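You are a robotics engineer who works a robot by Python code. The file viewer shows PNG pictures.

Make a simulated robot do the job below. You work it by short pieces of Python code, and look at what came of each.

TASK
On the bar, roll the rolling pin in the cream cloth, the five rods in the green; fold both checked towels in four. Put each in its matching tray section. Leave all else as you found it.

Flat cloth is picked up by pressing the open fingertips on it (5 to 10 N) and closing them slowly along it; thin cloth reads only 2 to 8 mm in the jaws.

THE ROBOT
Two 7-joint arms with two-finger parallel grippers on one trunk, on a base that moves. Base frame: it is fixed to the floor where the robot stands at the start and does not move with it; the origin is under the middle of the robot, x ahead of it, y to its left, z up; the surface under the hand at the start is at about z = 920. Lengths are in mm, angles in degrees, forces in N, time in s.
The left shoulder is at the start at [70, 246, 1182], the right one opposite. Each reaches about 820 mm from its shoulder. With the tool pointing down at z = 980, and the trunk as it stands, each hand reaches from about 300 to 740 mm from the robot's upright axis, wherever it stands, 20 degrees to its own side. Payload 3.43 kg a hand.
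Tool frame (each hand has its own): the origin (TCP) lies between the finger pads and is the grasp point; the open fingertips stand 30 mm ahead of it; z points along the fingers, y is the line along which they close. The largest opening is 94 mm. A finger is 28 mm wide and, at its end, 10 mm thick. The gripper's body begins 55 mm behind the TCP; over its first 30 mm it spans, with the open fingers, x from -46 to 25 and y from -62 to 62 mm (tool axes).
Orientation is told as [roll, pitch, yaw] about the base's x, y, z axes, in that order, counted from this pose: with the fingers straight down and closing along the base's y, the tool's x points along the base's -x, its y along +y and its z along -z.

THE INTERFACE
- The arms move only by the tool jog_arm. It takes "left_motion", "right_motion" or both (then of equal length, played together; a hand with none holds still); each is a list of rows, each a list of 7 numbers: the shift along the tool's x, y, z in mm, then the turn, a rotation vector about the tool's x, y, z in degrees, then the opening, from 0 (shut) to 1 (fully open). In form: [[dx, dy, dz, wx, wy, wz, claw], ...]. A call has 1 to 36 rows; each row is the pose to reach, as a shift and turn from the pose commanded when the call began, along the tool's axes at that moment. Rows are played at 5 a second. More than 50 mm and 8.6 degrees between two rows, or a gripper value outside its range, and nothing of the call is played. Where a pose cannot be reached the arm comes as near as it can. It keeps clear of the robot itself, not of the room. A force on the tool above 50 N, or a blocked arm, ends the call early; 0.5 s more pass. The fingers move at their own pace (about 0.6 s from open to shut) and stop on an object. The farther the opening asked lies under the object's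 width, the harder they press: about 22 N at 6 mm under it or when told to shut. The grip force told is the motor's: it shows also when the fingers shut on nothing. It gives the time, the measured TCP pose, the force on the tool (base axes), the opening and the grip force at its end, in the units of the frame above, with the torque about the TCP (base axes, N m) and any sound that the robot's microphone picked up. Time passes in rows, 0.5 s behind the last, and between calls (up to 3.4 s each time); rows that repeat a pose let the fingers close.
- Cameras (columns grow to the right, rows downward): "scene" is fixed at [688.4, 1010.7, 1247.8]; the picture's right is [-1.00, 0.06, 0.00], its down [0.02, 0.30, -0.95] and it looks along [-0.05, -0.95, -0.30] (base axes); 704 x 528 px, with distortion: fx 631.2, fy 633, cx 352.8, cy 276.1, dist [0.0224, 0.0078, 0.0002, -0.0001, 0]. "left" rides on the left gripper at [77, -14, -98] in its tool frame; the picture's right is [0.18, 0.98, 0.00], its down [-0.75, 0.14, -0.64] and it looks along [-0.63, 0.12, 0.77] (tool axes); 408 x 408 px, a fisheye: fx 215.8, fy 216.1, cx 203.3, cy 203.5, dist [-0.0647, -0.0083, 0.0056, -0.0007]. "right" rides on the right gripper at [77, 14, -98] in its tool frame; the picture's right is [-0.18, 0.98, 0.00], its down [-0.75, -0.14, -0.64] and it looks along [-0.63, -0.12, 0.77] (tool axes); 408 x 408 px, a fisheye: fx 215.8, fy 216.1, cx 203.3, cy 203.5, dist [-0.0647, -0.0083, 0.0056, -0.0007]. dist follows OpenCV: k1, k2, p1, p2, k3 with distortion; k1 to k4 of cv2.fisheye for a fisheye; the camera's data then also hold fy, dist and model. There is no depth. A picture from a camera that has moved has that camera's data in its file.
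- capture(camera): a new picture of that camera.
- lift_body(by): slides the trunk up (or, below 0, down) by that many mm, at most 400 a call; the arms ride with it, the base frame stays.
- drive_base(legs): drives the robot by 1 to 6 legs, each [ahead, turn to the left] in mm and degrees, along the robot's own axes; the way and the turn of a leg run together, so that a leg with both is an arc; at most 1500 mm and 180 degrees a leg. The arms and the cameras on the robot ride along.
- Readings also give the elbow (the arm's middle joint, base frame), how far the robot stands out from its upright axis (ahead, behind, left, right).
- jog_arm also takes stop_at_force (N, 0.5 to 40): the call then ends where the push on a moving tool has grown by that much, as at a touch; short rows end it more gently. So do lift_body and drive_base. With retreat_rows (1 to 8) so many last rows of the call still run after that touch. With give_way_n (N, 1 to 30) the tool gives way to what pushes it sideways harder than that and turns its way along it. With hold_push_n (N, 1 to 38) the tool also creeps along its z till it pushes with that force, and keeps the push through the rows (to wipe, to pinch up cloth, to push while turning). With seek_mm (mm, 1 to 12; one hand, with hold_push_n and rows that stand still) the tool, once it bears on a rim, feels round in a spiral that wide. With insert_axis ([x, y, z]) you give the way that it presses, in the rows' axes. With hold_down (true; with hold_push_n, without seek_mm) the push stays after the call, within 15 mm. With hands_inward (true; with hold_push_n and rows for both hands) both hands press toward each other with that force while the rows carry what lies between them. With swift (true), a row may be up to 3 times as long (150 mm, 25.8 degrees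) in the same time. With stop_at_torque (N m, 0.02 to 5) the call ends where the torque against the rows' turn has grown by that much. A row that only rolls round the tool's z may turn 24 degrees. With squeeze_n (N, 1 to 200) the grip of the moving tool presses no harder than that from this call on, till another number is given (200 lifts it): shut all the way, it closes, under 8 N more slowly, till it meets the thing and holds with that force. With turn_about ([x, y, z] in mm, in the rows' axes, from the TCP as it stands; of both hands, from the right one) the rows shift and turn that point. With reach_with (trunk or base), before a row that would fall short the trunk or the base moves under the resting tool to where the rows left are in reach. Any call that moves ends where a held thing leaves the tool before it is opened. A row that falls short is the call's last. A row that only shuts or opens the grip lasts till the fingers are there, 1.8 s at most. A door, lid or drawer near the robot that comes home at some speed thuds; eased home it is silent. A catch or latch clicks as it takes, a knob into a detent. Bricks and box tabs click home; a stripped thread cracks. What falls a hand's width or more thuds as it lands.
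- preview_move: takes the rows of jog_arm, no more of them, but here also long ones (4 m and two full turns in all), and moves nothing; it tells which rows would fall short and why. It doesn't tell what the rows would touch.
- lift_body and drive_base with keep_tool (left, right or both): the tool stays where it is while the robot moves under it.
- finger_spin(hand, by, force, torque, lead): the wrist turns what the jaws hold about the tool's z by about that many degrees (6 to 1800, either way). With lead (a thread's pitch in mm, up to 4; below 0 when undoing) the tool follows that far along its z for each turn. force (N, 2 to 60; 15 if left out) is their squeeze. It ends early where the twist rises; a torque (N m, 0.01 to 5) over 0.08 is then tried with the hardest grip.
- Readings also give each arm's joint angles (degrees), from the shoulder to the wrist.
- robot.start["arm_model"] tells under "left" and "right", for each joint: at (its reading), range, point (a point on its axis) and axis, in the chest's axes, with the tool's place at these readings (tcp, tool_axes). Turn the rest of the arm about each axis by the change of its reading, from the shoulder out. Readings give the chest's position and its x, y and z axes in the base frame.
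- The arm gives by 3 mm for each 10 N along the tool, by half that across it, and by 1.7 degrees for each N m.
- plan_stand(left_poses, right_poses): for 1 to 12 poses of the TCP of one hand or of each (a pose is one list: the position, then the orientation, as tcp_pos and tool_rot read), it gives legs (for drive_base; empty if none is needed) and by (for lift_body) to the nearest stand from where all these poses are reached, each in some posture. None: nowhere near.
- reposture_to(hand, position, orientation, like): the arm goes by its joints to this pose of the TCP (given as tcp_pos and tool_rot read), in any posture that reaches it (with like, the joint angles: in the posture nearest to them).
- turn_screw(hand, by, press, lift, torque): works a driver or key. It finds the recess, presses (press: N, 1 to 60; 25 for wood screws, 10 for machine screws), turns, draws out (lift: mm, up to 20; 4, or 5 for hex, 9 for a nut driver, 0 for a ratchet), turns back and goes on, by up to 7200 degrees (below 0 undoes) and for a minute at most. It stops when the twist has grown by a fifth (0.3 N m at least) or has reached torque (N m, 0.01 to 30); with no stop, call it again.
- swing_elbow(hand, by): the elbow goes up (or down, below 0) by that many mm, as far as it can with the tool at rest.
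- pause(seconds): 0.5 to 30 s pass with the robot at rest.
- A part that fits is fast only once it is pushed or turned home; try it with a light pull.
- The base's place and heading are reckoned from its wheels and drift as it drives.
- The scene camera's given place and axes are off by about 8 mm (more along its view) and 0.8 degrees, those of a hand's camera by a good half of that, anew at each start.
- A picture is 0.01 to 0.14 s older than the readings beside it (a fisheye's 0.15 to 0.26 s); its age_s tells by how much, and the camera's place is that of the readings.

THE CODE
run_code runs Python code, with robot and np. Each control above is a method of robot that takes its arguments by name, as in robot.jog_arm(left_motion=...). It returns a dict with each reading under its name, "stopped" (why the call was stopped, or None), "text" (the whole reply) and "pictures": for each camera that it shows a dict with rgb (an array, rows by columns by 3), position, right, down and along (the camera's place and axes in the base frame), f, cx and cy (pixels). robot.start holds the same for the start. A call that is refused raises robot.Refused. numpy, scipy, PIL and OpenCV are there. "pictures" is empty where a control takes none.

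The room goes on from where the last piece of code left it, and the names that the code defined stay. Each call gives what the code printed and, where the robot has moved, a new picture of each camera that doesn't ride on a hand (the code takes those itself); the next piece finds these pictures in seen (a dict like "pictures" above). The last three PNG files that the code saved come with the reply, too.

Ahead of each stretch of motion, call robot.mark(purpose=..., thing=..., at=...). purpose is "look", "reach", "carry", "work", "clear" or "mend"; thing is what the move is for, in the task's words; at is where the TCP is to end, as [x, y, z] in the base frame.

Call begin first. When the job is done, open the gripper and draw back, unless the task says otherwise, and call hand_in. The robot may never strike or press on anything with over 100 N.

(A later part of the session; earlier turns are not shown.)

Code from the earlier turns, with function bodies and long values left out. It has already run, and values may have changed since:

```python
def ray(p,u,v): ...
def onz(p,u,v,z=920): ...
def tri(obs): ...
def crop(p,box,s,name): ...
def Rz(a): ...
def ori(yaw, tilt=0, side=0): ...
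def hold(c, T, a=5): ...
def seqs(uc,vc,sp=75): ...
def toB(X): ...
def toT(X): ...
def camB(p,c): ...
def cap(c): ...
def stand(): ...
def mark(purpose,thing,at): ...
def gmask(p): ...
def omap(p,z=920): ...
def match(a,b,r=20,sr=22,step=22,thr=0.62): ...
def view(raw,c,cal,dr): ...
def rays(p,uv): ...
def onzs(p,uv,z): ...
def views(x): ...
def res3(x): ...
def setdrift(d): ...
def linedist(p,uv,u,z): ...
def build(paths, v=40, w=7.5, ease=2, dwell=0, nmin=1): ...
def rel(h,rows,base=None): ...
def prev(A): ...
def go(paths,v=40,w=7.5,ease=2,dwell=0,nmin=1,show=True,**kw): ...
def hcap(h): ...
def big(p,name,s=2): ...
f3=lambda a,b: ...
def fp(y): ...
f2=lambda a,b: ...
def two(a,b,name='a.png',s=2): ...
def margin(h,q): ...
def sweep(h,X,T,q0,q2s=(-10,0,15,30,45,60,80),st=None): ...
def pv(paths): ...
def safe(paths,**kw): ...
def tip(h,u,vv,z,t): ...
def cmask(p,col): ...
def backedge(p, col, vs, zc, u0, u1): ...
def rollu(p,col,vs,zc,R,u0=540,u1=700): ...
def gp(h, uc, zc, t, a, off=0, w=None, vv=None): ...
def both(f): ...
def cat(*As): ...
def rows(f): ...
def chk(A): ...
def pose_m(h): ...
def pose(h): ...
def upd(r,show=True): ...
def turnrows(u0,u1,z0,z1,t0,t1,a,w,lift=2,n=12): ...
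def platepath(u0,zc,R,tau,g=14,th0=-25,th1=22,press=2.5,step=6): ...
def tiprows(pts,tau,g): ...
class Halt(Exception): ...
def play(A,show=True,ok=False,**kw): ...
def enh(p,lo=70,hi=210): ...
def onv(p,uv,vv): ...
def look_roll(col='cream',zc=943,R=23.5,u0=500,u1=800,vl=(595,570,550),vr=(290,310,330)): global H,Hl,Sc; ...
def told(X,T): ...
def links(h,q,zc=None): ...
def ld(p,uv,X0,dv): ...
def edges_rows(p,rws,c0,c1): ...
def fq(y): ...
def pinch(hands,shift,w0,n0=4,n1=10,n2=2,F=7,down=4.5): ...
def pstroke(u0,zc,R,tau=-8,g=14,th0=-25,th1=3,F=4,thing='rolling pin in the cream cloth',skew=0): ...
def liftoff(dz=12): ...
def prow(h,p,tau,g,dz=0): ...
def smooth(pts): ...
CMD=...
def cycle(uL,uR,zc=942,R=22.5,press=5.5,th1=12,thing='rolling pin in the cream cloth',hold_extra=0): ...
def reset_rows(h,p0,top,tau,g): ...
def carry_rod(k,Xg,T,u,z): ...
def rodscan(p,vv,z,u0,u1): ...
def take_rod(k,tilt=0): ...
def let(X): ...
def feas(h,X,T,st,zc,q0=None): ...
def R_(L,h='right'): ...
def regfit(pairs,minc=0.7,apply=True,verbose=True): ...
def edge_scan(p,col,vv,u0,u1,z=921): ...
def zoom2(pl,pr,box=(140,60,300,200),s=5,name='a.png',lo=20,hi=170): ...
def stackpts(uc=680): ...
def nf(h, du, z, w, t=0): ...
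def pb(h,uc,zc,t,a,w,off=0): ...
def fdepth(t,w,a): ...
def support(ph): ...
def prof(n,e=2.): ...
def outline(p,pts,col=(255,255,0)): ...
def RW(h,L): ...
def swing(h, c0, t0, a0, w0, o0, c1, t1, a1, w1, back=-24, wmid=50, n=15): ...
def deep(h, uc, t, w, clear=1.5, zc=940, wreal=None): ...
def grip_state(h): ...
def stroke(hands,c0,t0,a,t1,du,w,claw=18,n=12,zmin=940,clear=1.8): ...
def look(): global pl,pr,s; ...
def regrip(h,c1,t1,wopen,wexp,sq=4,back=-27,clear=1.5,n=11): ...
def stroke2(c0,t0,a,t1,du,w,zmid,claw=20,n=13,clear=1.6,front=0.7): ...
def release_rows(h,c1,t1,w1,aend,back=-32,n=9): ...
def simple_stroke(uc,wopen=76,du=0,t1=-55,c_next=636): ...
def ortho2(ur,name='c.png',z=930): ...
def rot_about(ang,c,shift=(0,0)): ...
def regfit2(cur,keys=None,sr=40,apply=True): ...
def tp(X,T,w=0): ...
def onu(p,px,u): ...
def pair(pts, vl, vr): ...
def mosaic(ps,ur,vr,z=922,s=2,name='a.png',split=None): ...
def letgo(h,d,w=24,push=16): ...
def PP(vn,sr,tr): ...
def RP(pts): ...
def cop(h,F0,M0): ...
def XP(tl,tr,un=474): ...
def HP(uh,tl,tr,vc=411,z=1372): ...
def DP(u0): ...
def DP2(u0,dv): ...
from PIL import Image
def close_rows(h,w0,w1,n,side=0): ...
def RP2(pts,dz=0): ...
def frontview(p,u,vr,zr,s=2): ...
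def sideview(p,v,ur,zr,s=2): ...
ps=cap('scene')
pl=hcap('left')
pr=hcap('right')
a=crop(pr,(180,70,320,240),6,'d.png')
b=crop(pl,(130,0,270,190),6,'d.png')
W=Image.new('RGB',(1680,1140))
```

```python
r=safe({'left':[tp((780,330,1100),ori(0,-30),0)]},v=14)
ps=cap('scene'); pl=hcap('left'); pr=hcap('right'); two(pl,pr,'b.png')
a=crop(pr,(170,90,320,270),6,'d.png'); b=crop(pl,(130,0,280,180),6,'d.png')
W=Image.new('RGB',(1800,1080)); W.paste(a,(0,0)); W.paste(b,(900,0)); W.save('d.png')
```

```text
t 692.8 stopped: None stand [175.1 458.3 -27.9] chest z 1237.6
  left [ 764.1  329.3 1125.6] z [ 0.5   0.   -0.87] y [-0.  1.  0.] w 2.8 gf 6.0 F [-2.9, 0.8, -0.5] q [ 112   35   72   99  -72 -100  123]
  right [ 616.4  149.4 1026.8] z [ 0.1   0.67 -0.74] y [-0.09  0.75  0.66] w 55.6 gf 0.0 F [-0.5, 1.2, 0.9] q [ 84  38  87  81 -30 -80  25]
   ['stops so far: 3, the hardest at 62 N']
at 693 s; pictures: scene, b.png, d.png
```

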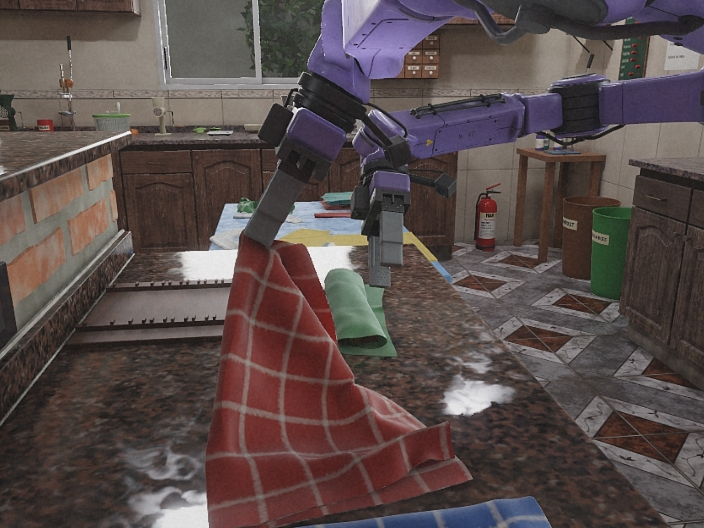

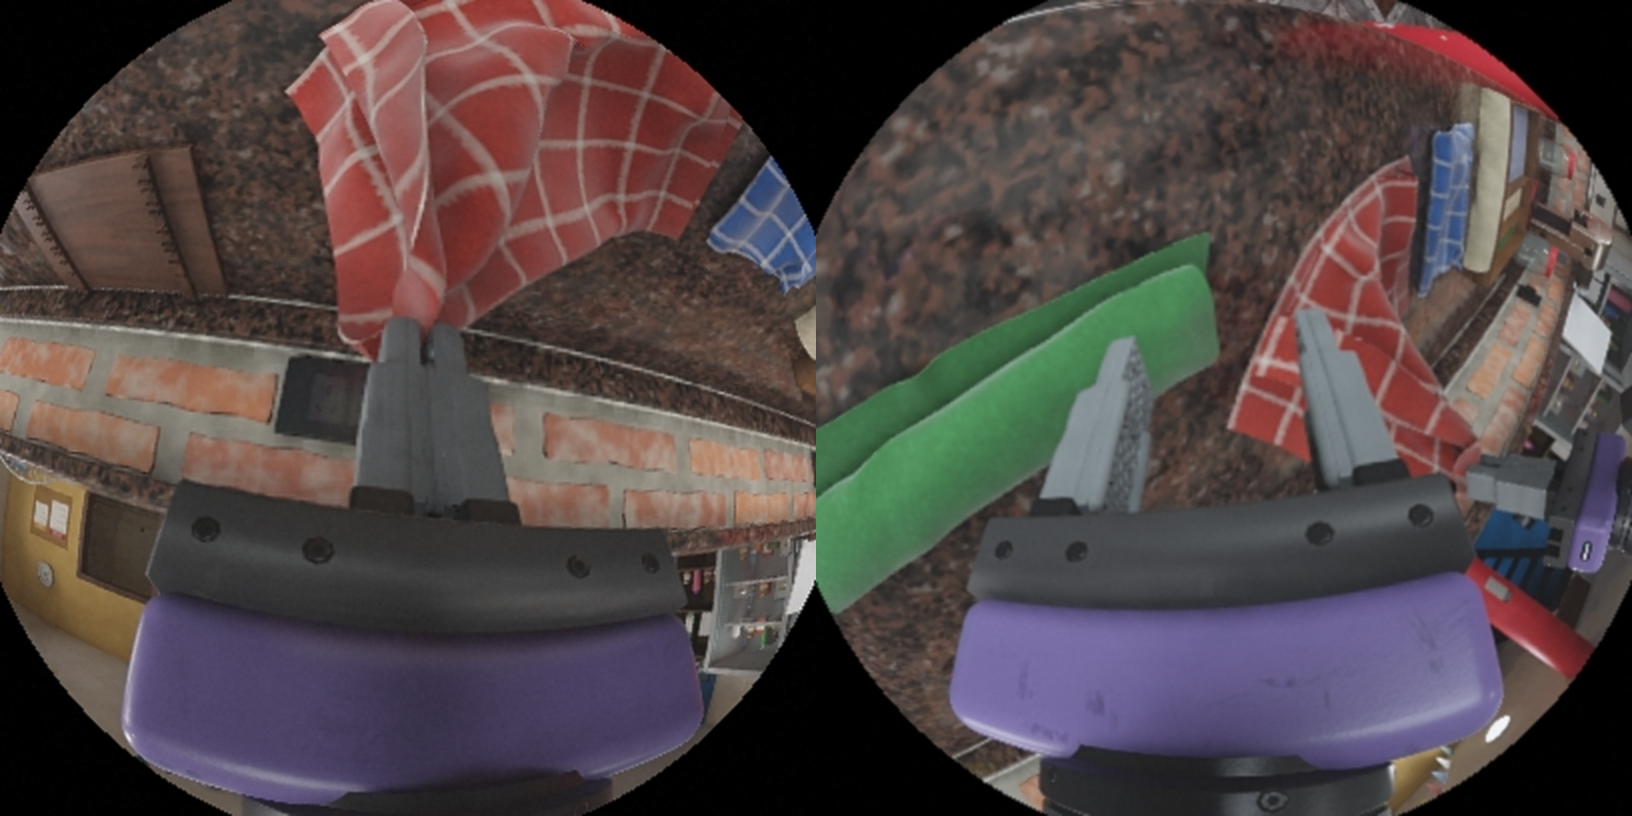

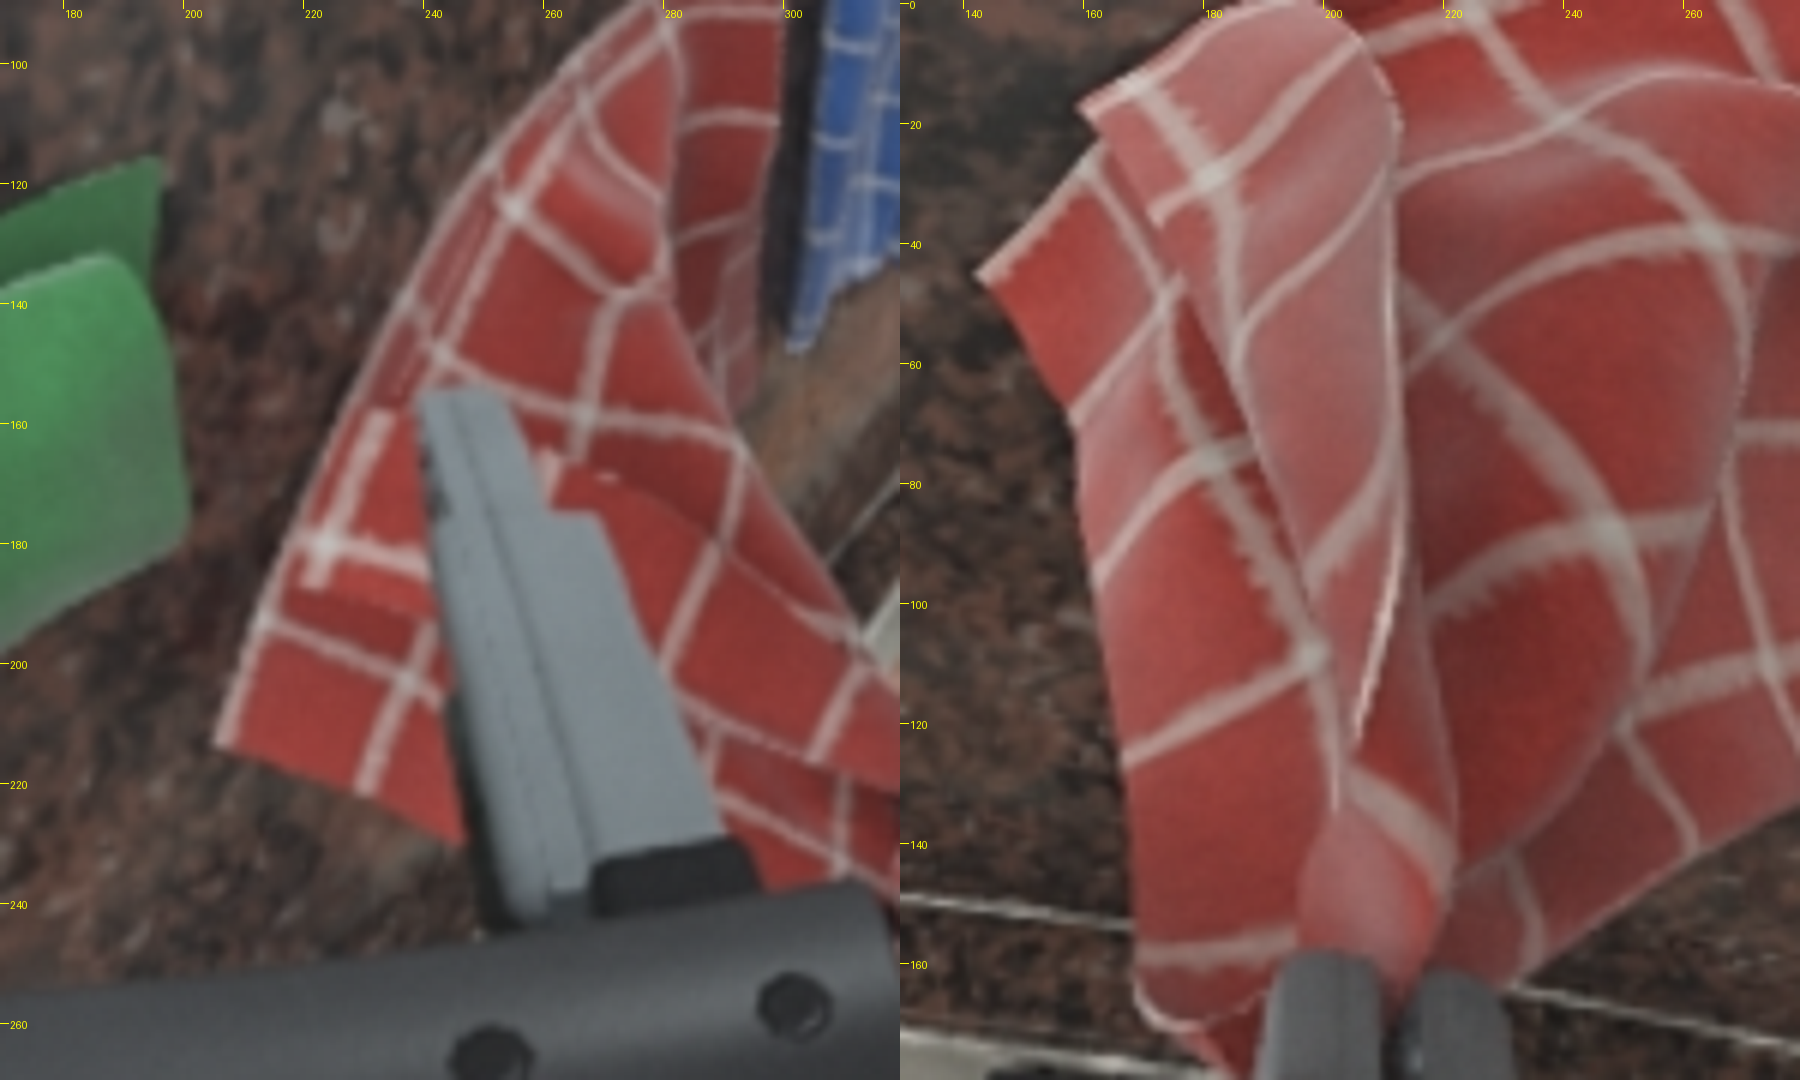

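```python
for n,o in {'lowC':[(pr,206,213),(pl,143,45)],'lowS2':[(pr,230,221),(pl,159,69)],'low_s1':[(pr,214,193),(pl,161,27)],'low_s1S2':[(pr,238,203),(pl,174,49)],
 'topC':[(pr,220,187),(pl,159,18)],'top_s1':[(pr,223,180),(pl,168,13)],'top_s1b':[(pr,222,186),(pl,161,18)],'lowS4':[(pr,308,238),(pl,167,126)],'lowS4x':[(pr,310,233),(pl,198,109)],'topS4':[(pr,305,216),(pl,198,97)],'topS3':[(pr,281,202),(pl,186,60)]}.items():
    X,e=tri(o); print(n,np.round(X),e)
for q in [(206,213),(214,193),(226,164),(237,140),(252,116),(265,100)]: print(q,np.round(onz(pr,*q,922)))
crop(ps,(200,220,480,528),4,'c.png')
```

```text
lowC [778. 234. 922.] [array([-0. ,  0.1]), array([ 0.1, -0.1])]
lowS2 [802. 263. 947.] [array([-0. , -0.1]), array([-0.1,  0.1])]
low_s1 [749. 255. 921.] [array([ 0. , -0.4]), array([-0.4,  0.4])]
low_s1S2 [767. 278. 950.] [array([ 0. , -0.6]), array([-0.6,  0.6])]
topC [729. 255. 934.] [array([-0., -0.]), array([-0.,  0.])]
top_s1 [722. 264. 932.] [array([ 0. , -0.2]), array([-0.2,  0.2])]
top_s1b [728. 258. 935.] [array([-0. ,  0.1]), array([ 0.1, -0.1])]
lowS4 [ 767.  296. 1071.] [array([-0.2, -1. ]), array([-1.4,  1.6])]
lowS4x [ 761.  310. 1065.] [array([-0. , -6.9]), array([-10.5,   9.4])]
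topS4 [ 752.  314. 1051.] [array([-0. , -0.5]), array([-0.6,  0.6])]
topS3 [ 741.  300. 1013.] [array([-0. ,  0.9]), array([ 1.2, -1.1])]
(206, 213) [777. 234. 922.]
(214, 193) [748. 254. 922.]
(226, 164) [708. 281. 922.]
(237, 140) [678. 307. 922.]
(252, 116) [650. 343. 922.]
(265, 100) [631. 379. 922.]
at 693 s; pictures: c.png
```

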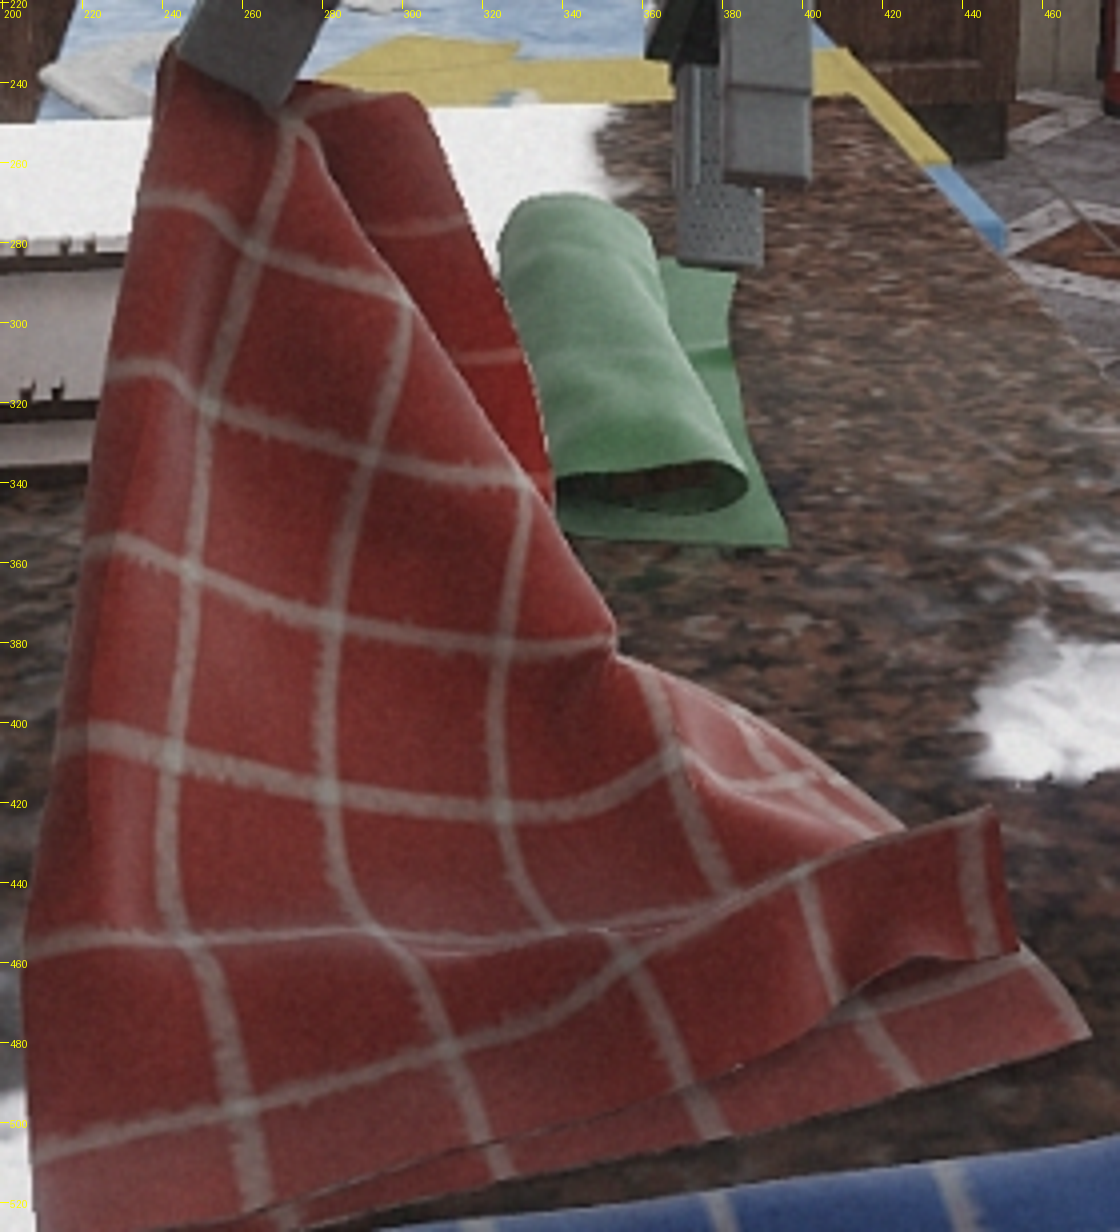

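```python
TL=Rz(-30)@ori(0,-40)
r=safe({'left':[tp((745,335,1185),TL,0)]},v=20)
ps=cap('scene'); pl=hcap('left'); pr=hcap('right'); two(pl,pr,'b.png')
a=crop(pr,(190,80,370,260),5,'d.png'); b=crop(pl,(120,0,300,180),5,'d.png')
W=Image.new('RGB',(1800,900)); W.paste(a,(0,0)); W.paste(b,(900,0)); W.save('d.png')
```

```text
t 696.0 stopped: None stand [175.1 458.3 -27.9] chest z 1237.1
  left [ 728.1  345.3 1207.5] z [ 0.56 -0.32 -0.76] y [0.5  0.87 0.  ] w 2.8 gf 5.9 F [-3.1, 1.6, -1.7] q [115  51  82 117 -80 -91  94]
  right [ 616.5  149.4 1026.8] z [ 0.1   0.67 -0.74] y [-0.09  0.75  0.66] w 55.6 gf 0.1 F [-0.3, 1.1, 0.6] q [ 84  38  87  81 -30 -80  25]
   ['stops so far: 3, the hardest at 62 N']
at 696 s; pictures: scene, b.png, d.png
```

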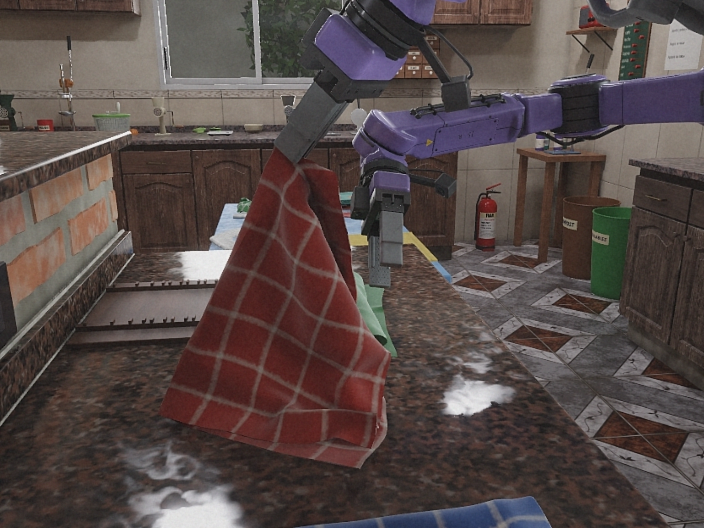

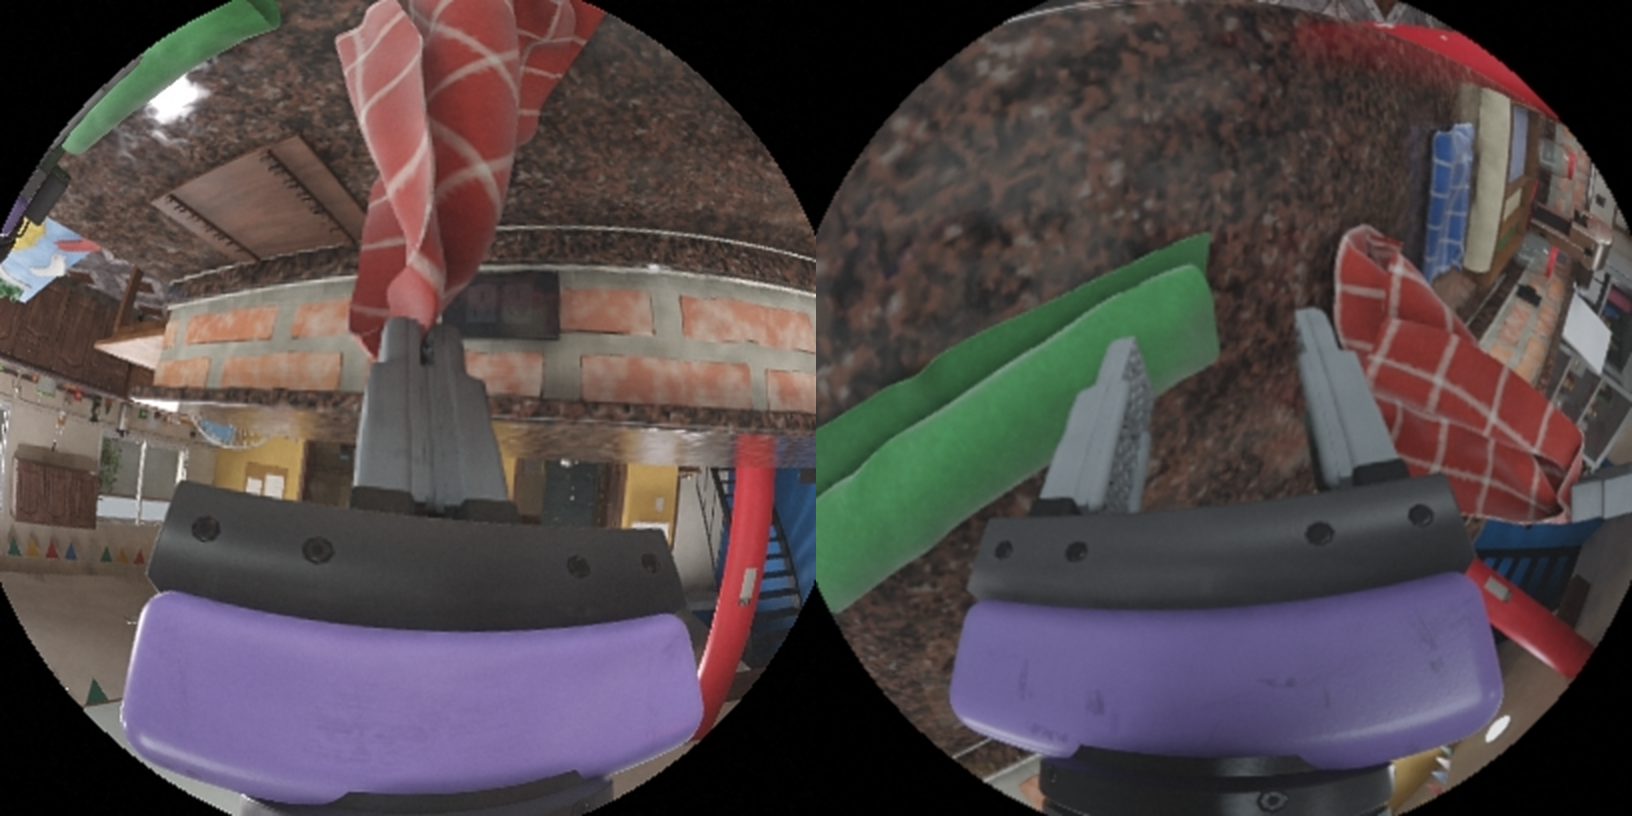

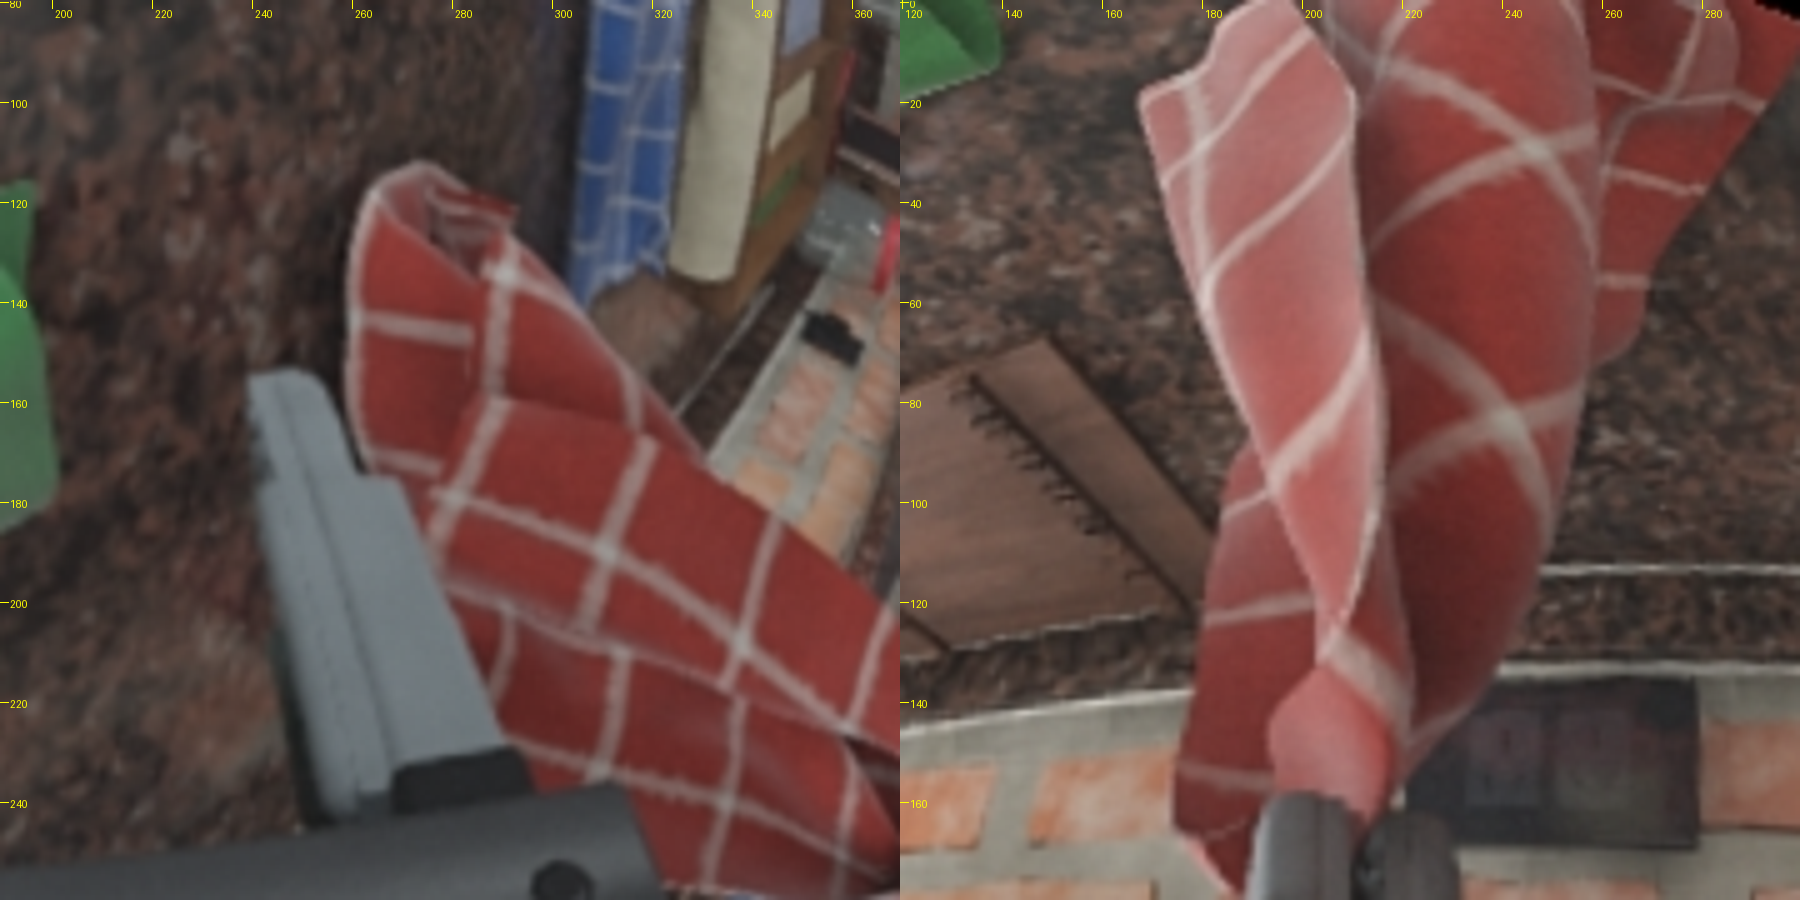

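```python
for n,o in {'topC':[(pr,275,196),(pl,168,19)],'topS2':[(pr,306,206),(pl,172,37)],'top_s1S2':[(pr,310,190),(pl,179,29)],'top_s1S3':[(pr,338,209),(pl,181,56)],'top_s1b':[(pr,282,180),(pl,178,14)],
  'lowS4':[(pr,357,258),(pl,184,102)],'lowS4b':[(pr,357,258),(pl,181,124)],'lowS3':[(pr,331,256),(pl,184,102)]}.items():
    X,e=tri(o); print(n,np.round(X),e)
for q in [(331,256),(336,240),(309,235),(314,210),(290,201),(262,171),(261,143)]:
    print(q,[np.round(onv(pr,q,v)) for v in(280,310,340)])
crop(pr,(240,150,408,300),8,'c.png')
PR0=pr
```

```text
topC [ 707.  282. 1007.] [array([-0.3, -6.3]), array([-1.6,  5.5])]
topS2 [ 712.  296. 1049.] [array([-0.4, -3.7]), array([-1.2,  3.8])]
top_s1S2 [ 701.  309. 1046.] [array([ 0., -0.]), array([-0. ,  0.1])]
top_s1S3 [ 709.  317. 1091.] [array([-0.2, -1. ]), array([-0.5,  1.3])]
top_s1b [ 700.  300. 1006.] [array([-0.1, -1.6]), array([-0.3,  1.4])]
lowS4 [ 738.  305. 1139.] [array([ -3.1, -12.8]), array([-11. ,  19.5])]
lowS4b [ 747.  304. 1147.] [array([-2.1, -6.2]), array([-5.4, 10.2])]
lowS3 [ 762.  294. 1110.] [array([-1.7, -6.5]), array([-4.3,  8.7])]
(331, 256) [array([ 754.,  280., 1117.]), array([ 791.,  310., 1120.]), array([ 828.,  340., 1123.])]
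(336, 240) [array([ 723.,  280., 1110.]), array([ 755.,  310., 1112.]), array([ 787.,  340., 1114.])]
(309, 235) [array([ 744.,  280., 1074.]), array([ 779.,  310., 1070.]), array([ 814.,  340., 1066.])]
(314, 210) [array([ 701.,  280., 1067.]), array([ 729.,  310., 1061.]), array([ 758.,  340., 1056.])]
(290, 201) [array([ 709.,  280., 1033.]), array([ 739.,  310., 1022.]), array([ 768.,  340., 1011.])]
(262, 171) [array([688., 280., 986.]), array([714., 310., 967.]), array([740., 340., 949.])]
(261, 143) [array([649., 280., 981.]), array([669., 310., 962.]), array([689., 340., 943.])]
at 696 s; pictures: c.png
```

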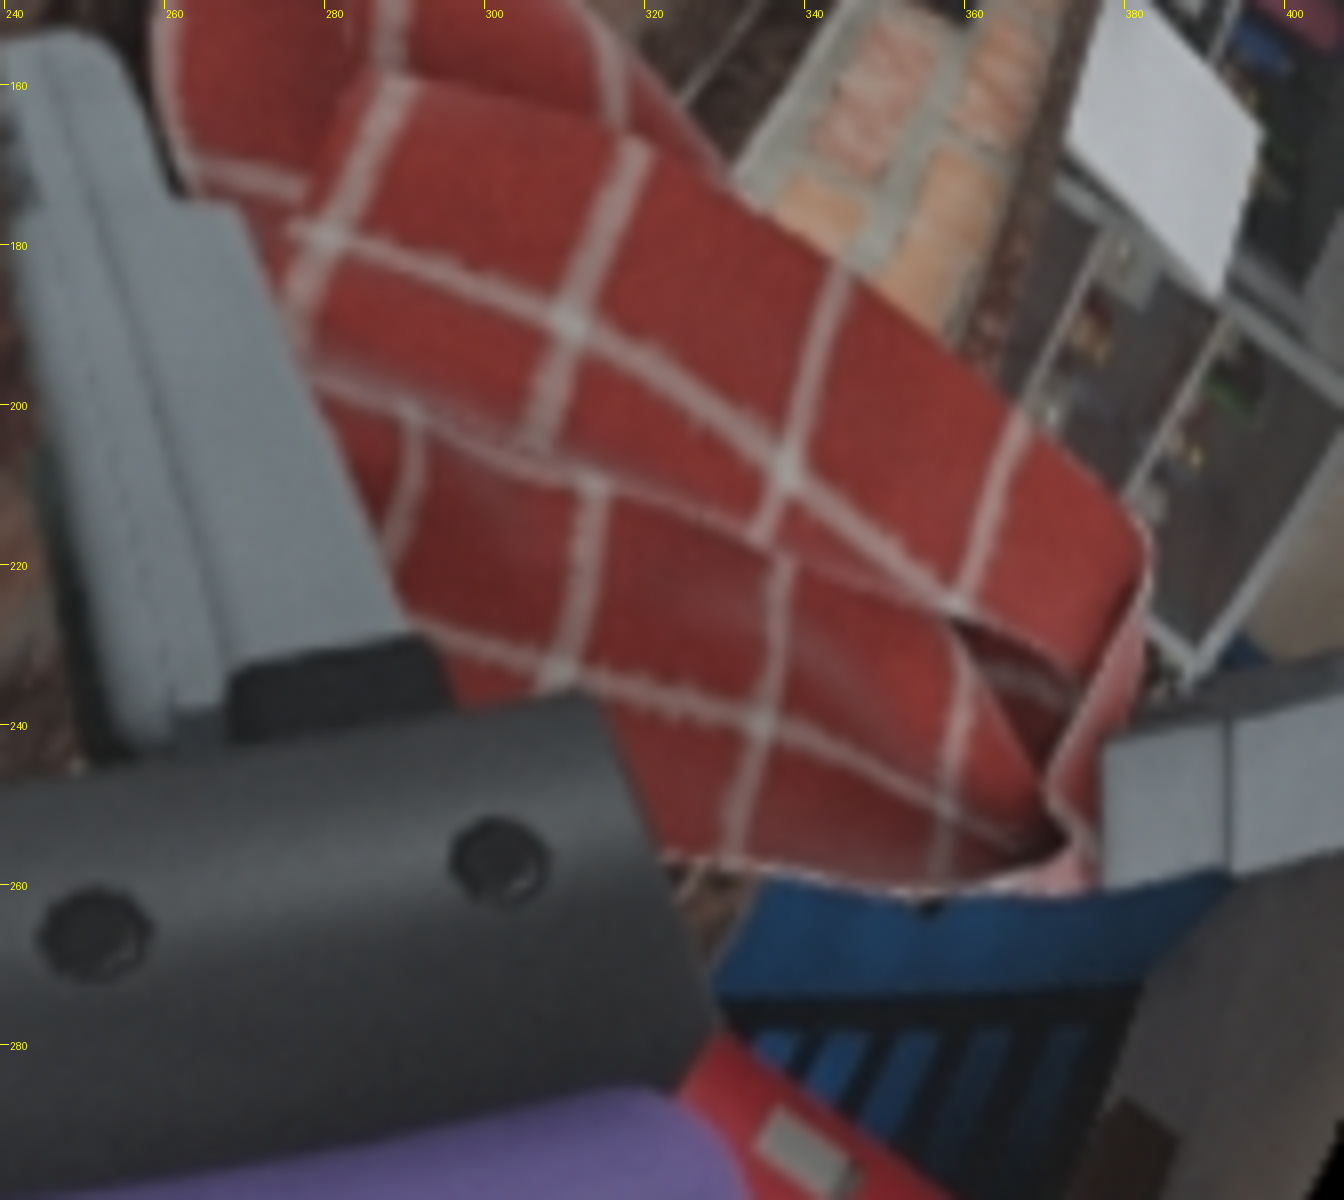

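```python
def TRf(d,x):
    z=np.array(d,float); z/=np.linalg.norm(z); x=np.array(x,float); x=x-z*(x@z); x/=np.linalg.norm(x); return np.stack([x,np.cross(z,x),z],1)
Lo=lambda yaw,t=-40: Rz(yaw)@ori(0,t)
print('L',pv({'left':[tp((680,380,1250),Lo(-70)),tp((610,420,1300),Lo(-110)),tp((560,500,1220),Lo(-150,-35)),tp((490,520,1130),Lo(-170,-35)),tp((560,520,1050),Lo(-175,-35)),tp((680,520,950),Lo(-175,-25))]}))
TC=TRf((0.25,0.93,-0.26),(0,0,1))
print('R',pv({'right':[tp((630,280,1040),TC),tp((650,375,1020),TC),tp((520,300,1150),ori(-90,0,25)),tp((440,280,1110),ori(-85,0,10)),tp((520,275,1030),ori(-85,10,10)),tp((640,270,945),ori(-85,20,10))]}))
print(TC, ori(-90,0,75))
```

```text
L every row is in reach
R every row is in reach
[[ 0.07  0.97  0.25]
 [ 0.25 -0.26  0.93]
 [ 0.97 -0.   -0.26]] [[-0.    1.    0.  ]
 [ 0.26  0.    0.97]
 [ 0.97  0.   -0.26]]
at 698 s; pictures: scene
```

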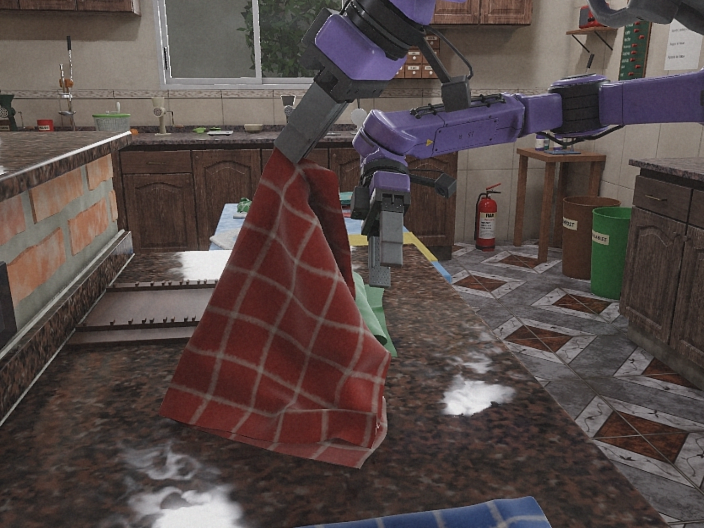

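```python
mark('mend','red checked towel, other fold corner',(610,420,1320))
r=safe({'left':[tp((715,355,1255),Lo(-55),0),tp((615,420,1305),Lo(-110),0)],
        'right':[tp((612,180,1025),ori(-40,-4,55),60),tp((605,215,1030),TC,60)]},v=24,w=6,dwell=3)
ps=cap('scene'); pl=hcap('left'); pr=hcap('right'); two(pl,pr,'b.png')
```

```text
t 702.7 stopped: None stand [175.1 458.3 -27.9] chest z 1238.0
  left [ 621.1  439.1 1326.4] z [-0.21 -0.6  -0.77] y [ 0.94 -0.34  0.01] w 2.8 gf 6.0 F [0.3, -0.3, -0.7] q [ 113   70  105  112  -14 -103    4]
  right [ 597.5  187.1 1038.1] z [ 0.25  0.93 -0.26] y [ 0.97 -0.26 -0.  ] w 58.6 gf 0.0 F [0.3, 1.5, 1.1] q [ 84  44  74  87   9 -64  93]
   ['stops so far: 3, the hardest at 62 N']
at 703 s; pictures: scene, b.png
```

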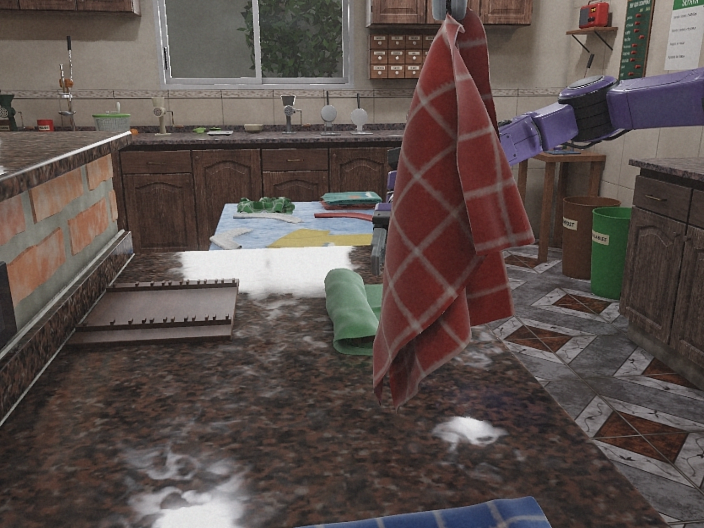

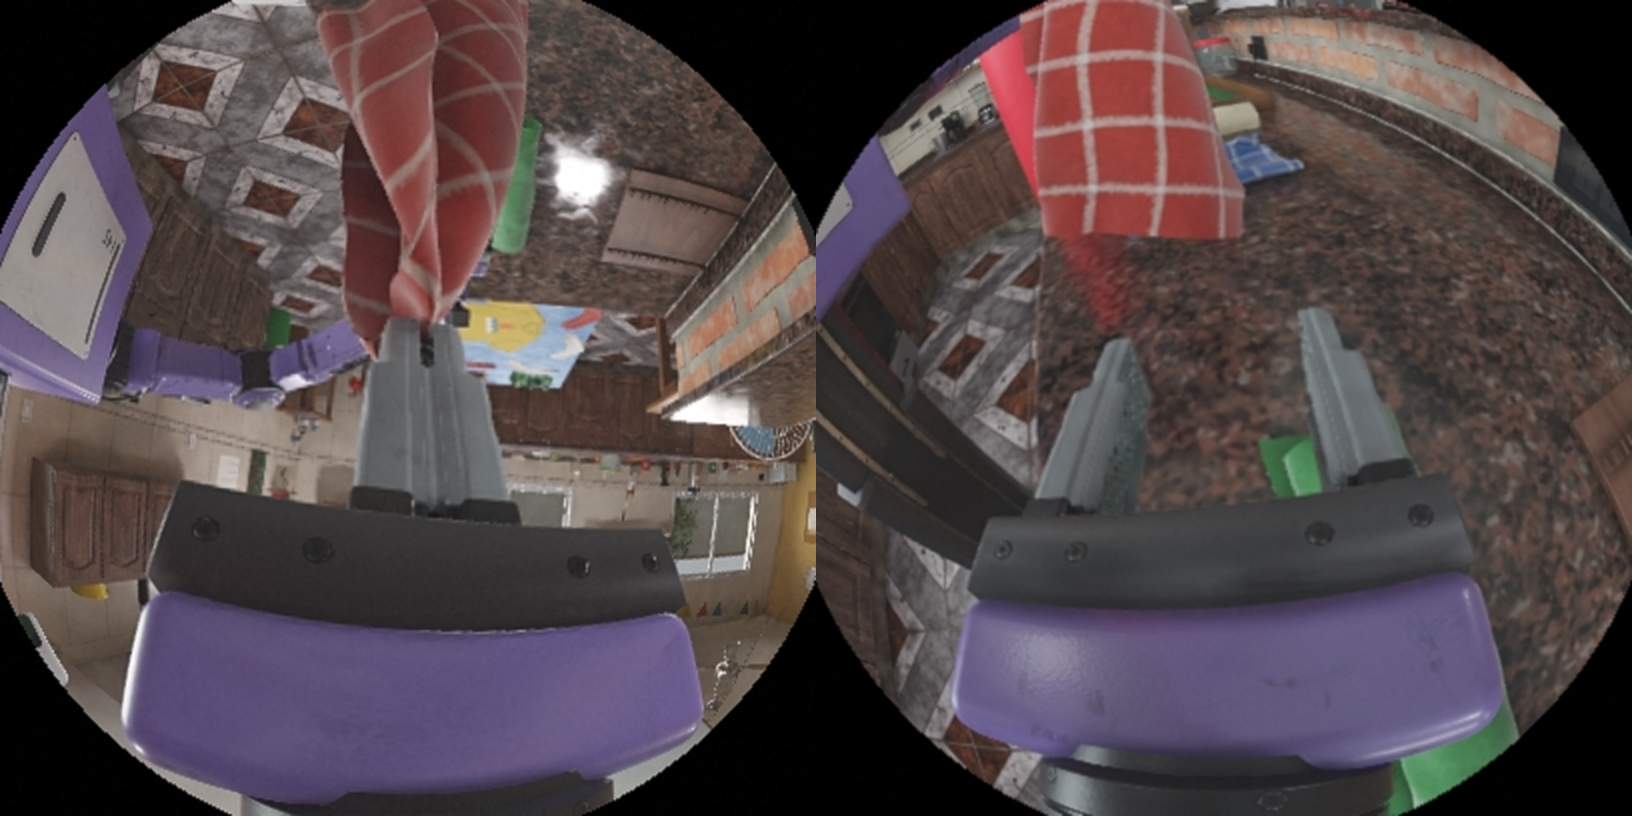

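```python
a=crop(pr,(90,0,240,150),6,'d.png'); b=crop(ps,(360,150,560,420),4,'d.png')
W=Image.new('RGB',(1700,1080)); W.paste(a,(0,0)); W.paste(b,(900,0)); W.save('d.png')
```

```text
at 703 s; pictures: d.png
```

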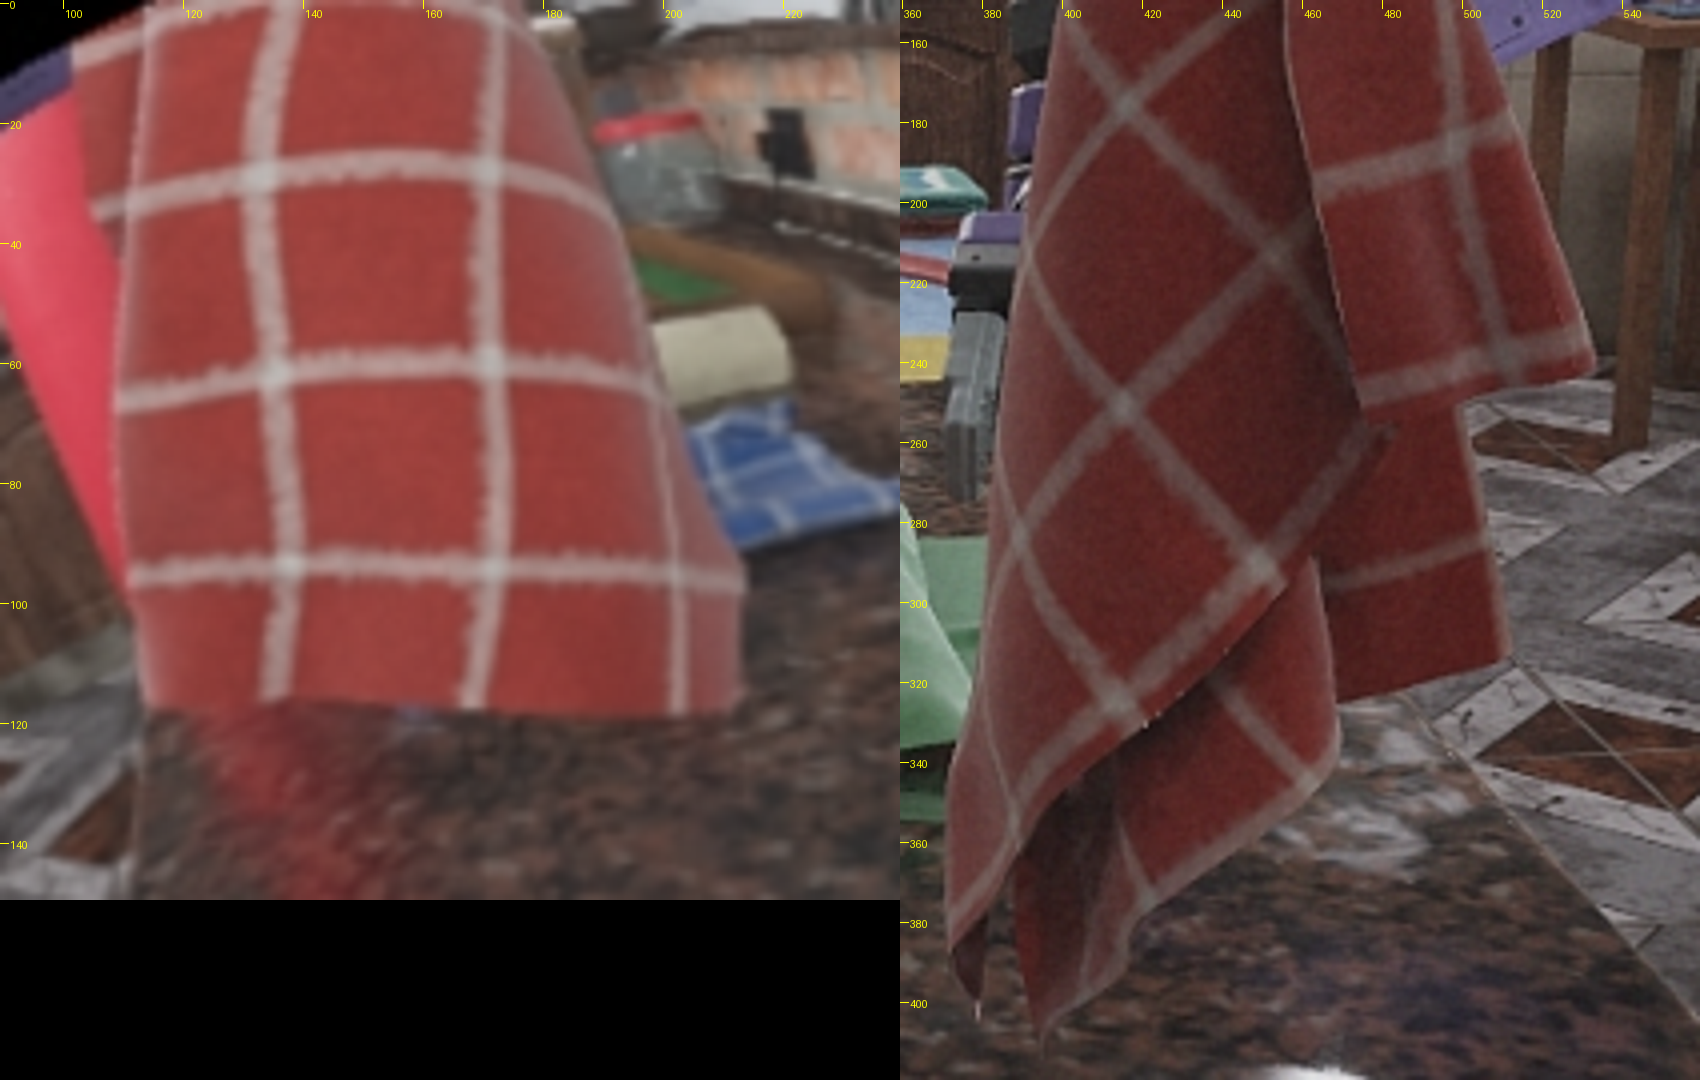

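```python
for n,o in {'foldC':[(pr,114,118),(ps,511,314)],'fold_s1':[(pr,111,96),(ps,506,285)],'topC':[(pr,105,37),(ps,532,241)]}.items():
    X,e=tri(o); print(n,np.round(X),e)
X0=tri([(pr,111,96),(ps,506,285)])[0]
def nextpt(X0,p,q,L):
    d=ray(p,*q); o=p['position']; b=d@(o-X0); c=(o-X0)@(o-X0)-L*L; D=b*b-c
    if D<0: return [np.round(o-b*d)]
    return [np.round(o+(-b+s*np.sqrt(D))*d) for s in(-1,1)]
print(nextpt(X0,pr,(137,94),43))
for v in(330,345,360): print(v,np.round(onv(pr,(137,94),v)),np.round(onv(pr,(171,94),v)),np.round(onv(pr,(202,95),v)), np.round(onv(ps,(467,297),v)))
```

```text
foldC [ 529.  385. 1025.] [array([-0.3, -0.1]), array([-0.4,  0.2])]
fold_s1 [ 538.  388. 1057.] [array([-0.1, -0. ]), array([-0.1,  0.1])]
topC [ 552.  482. 1134.] [array([3.9, 3. ]), array([  5.7, -11.5])]
[array([ 573.,  364., 1052.]), array([ 569.,  409., 1036.])]
330 [ 575.  330. 1064.] [ 610.  330. 1049.] [ 643.  330. 1036.] [ 557.  330. 1026.]
345 [ 574.  345. 1059.] [ 611.  345. 1043.] [ 646.  345. 1029.] [ 562.  345. 1031.]
360 [ 573.  360. 1054.] [ 612.  360. 1037.] [ 650.  360. 1022.] [ 567.  360. 1036.]
at 703 s; pictures: none, as the robot has not moved
```

```python
TC=TRf((0.68,0.68,-0.28),(0,0,1))
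r=safe({'left':[tp((640,430,1305),Lo(-50),0)],'right':[tp((570,275,1050),TC,70)]},v=20,w=5.5,dwell=3)
ps=cap('scene'); pl=hcap('left'); pr=hcap('right'); two(pl,pr,'b.png')
a=crop(pr,(110,20,290,200),5,'d.png'); b=crop(ps,(290,150,490,420),4,'d.png')
W=Image.new('RGB',(1700,1080)); W.paste(a,(0,0)); W.paste(b,(900,0)); W.save('d.png')
```

```text
t 708.8 stopped: None stand [175.1 458.3 -27.9] chest z 1237.5
  left [ 627.3  444.4 1328.2] z [ 0.41 -0.49 -0.77] y [0.77 0.64 0.  ] w 2.8 gf 5.4 F [-1.7, 0.8, -2.1] q [ 128   71  100  129  -45 -103   73]
  right [ 549.3  254.5 1058.2] z [ 0.68  0.69 -0.27] y [ 0.71 -0.7   0.  ] w 70.6 gf 0.1 F [0.0, 0.3, 0.7] q [ 84  58  72 127  -5  -2  79]
   ['stops so far: 3, the hardest at 62 N']
at 709 s; pictures: scene, b.png, d.png
```

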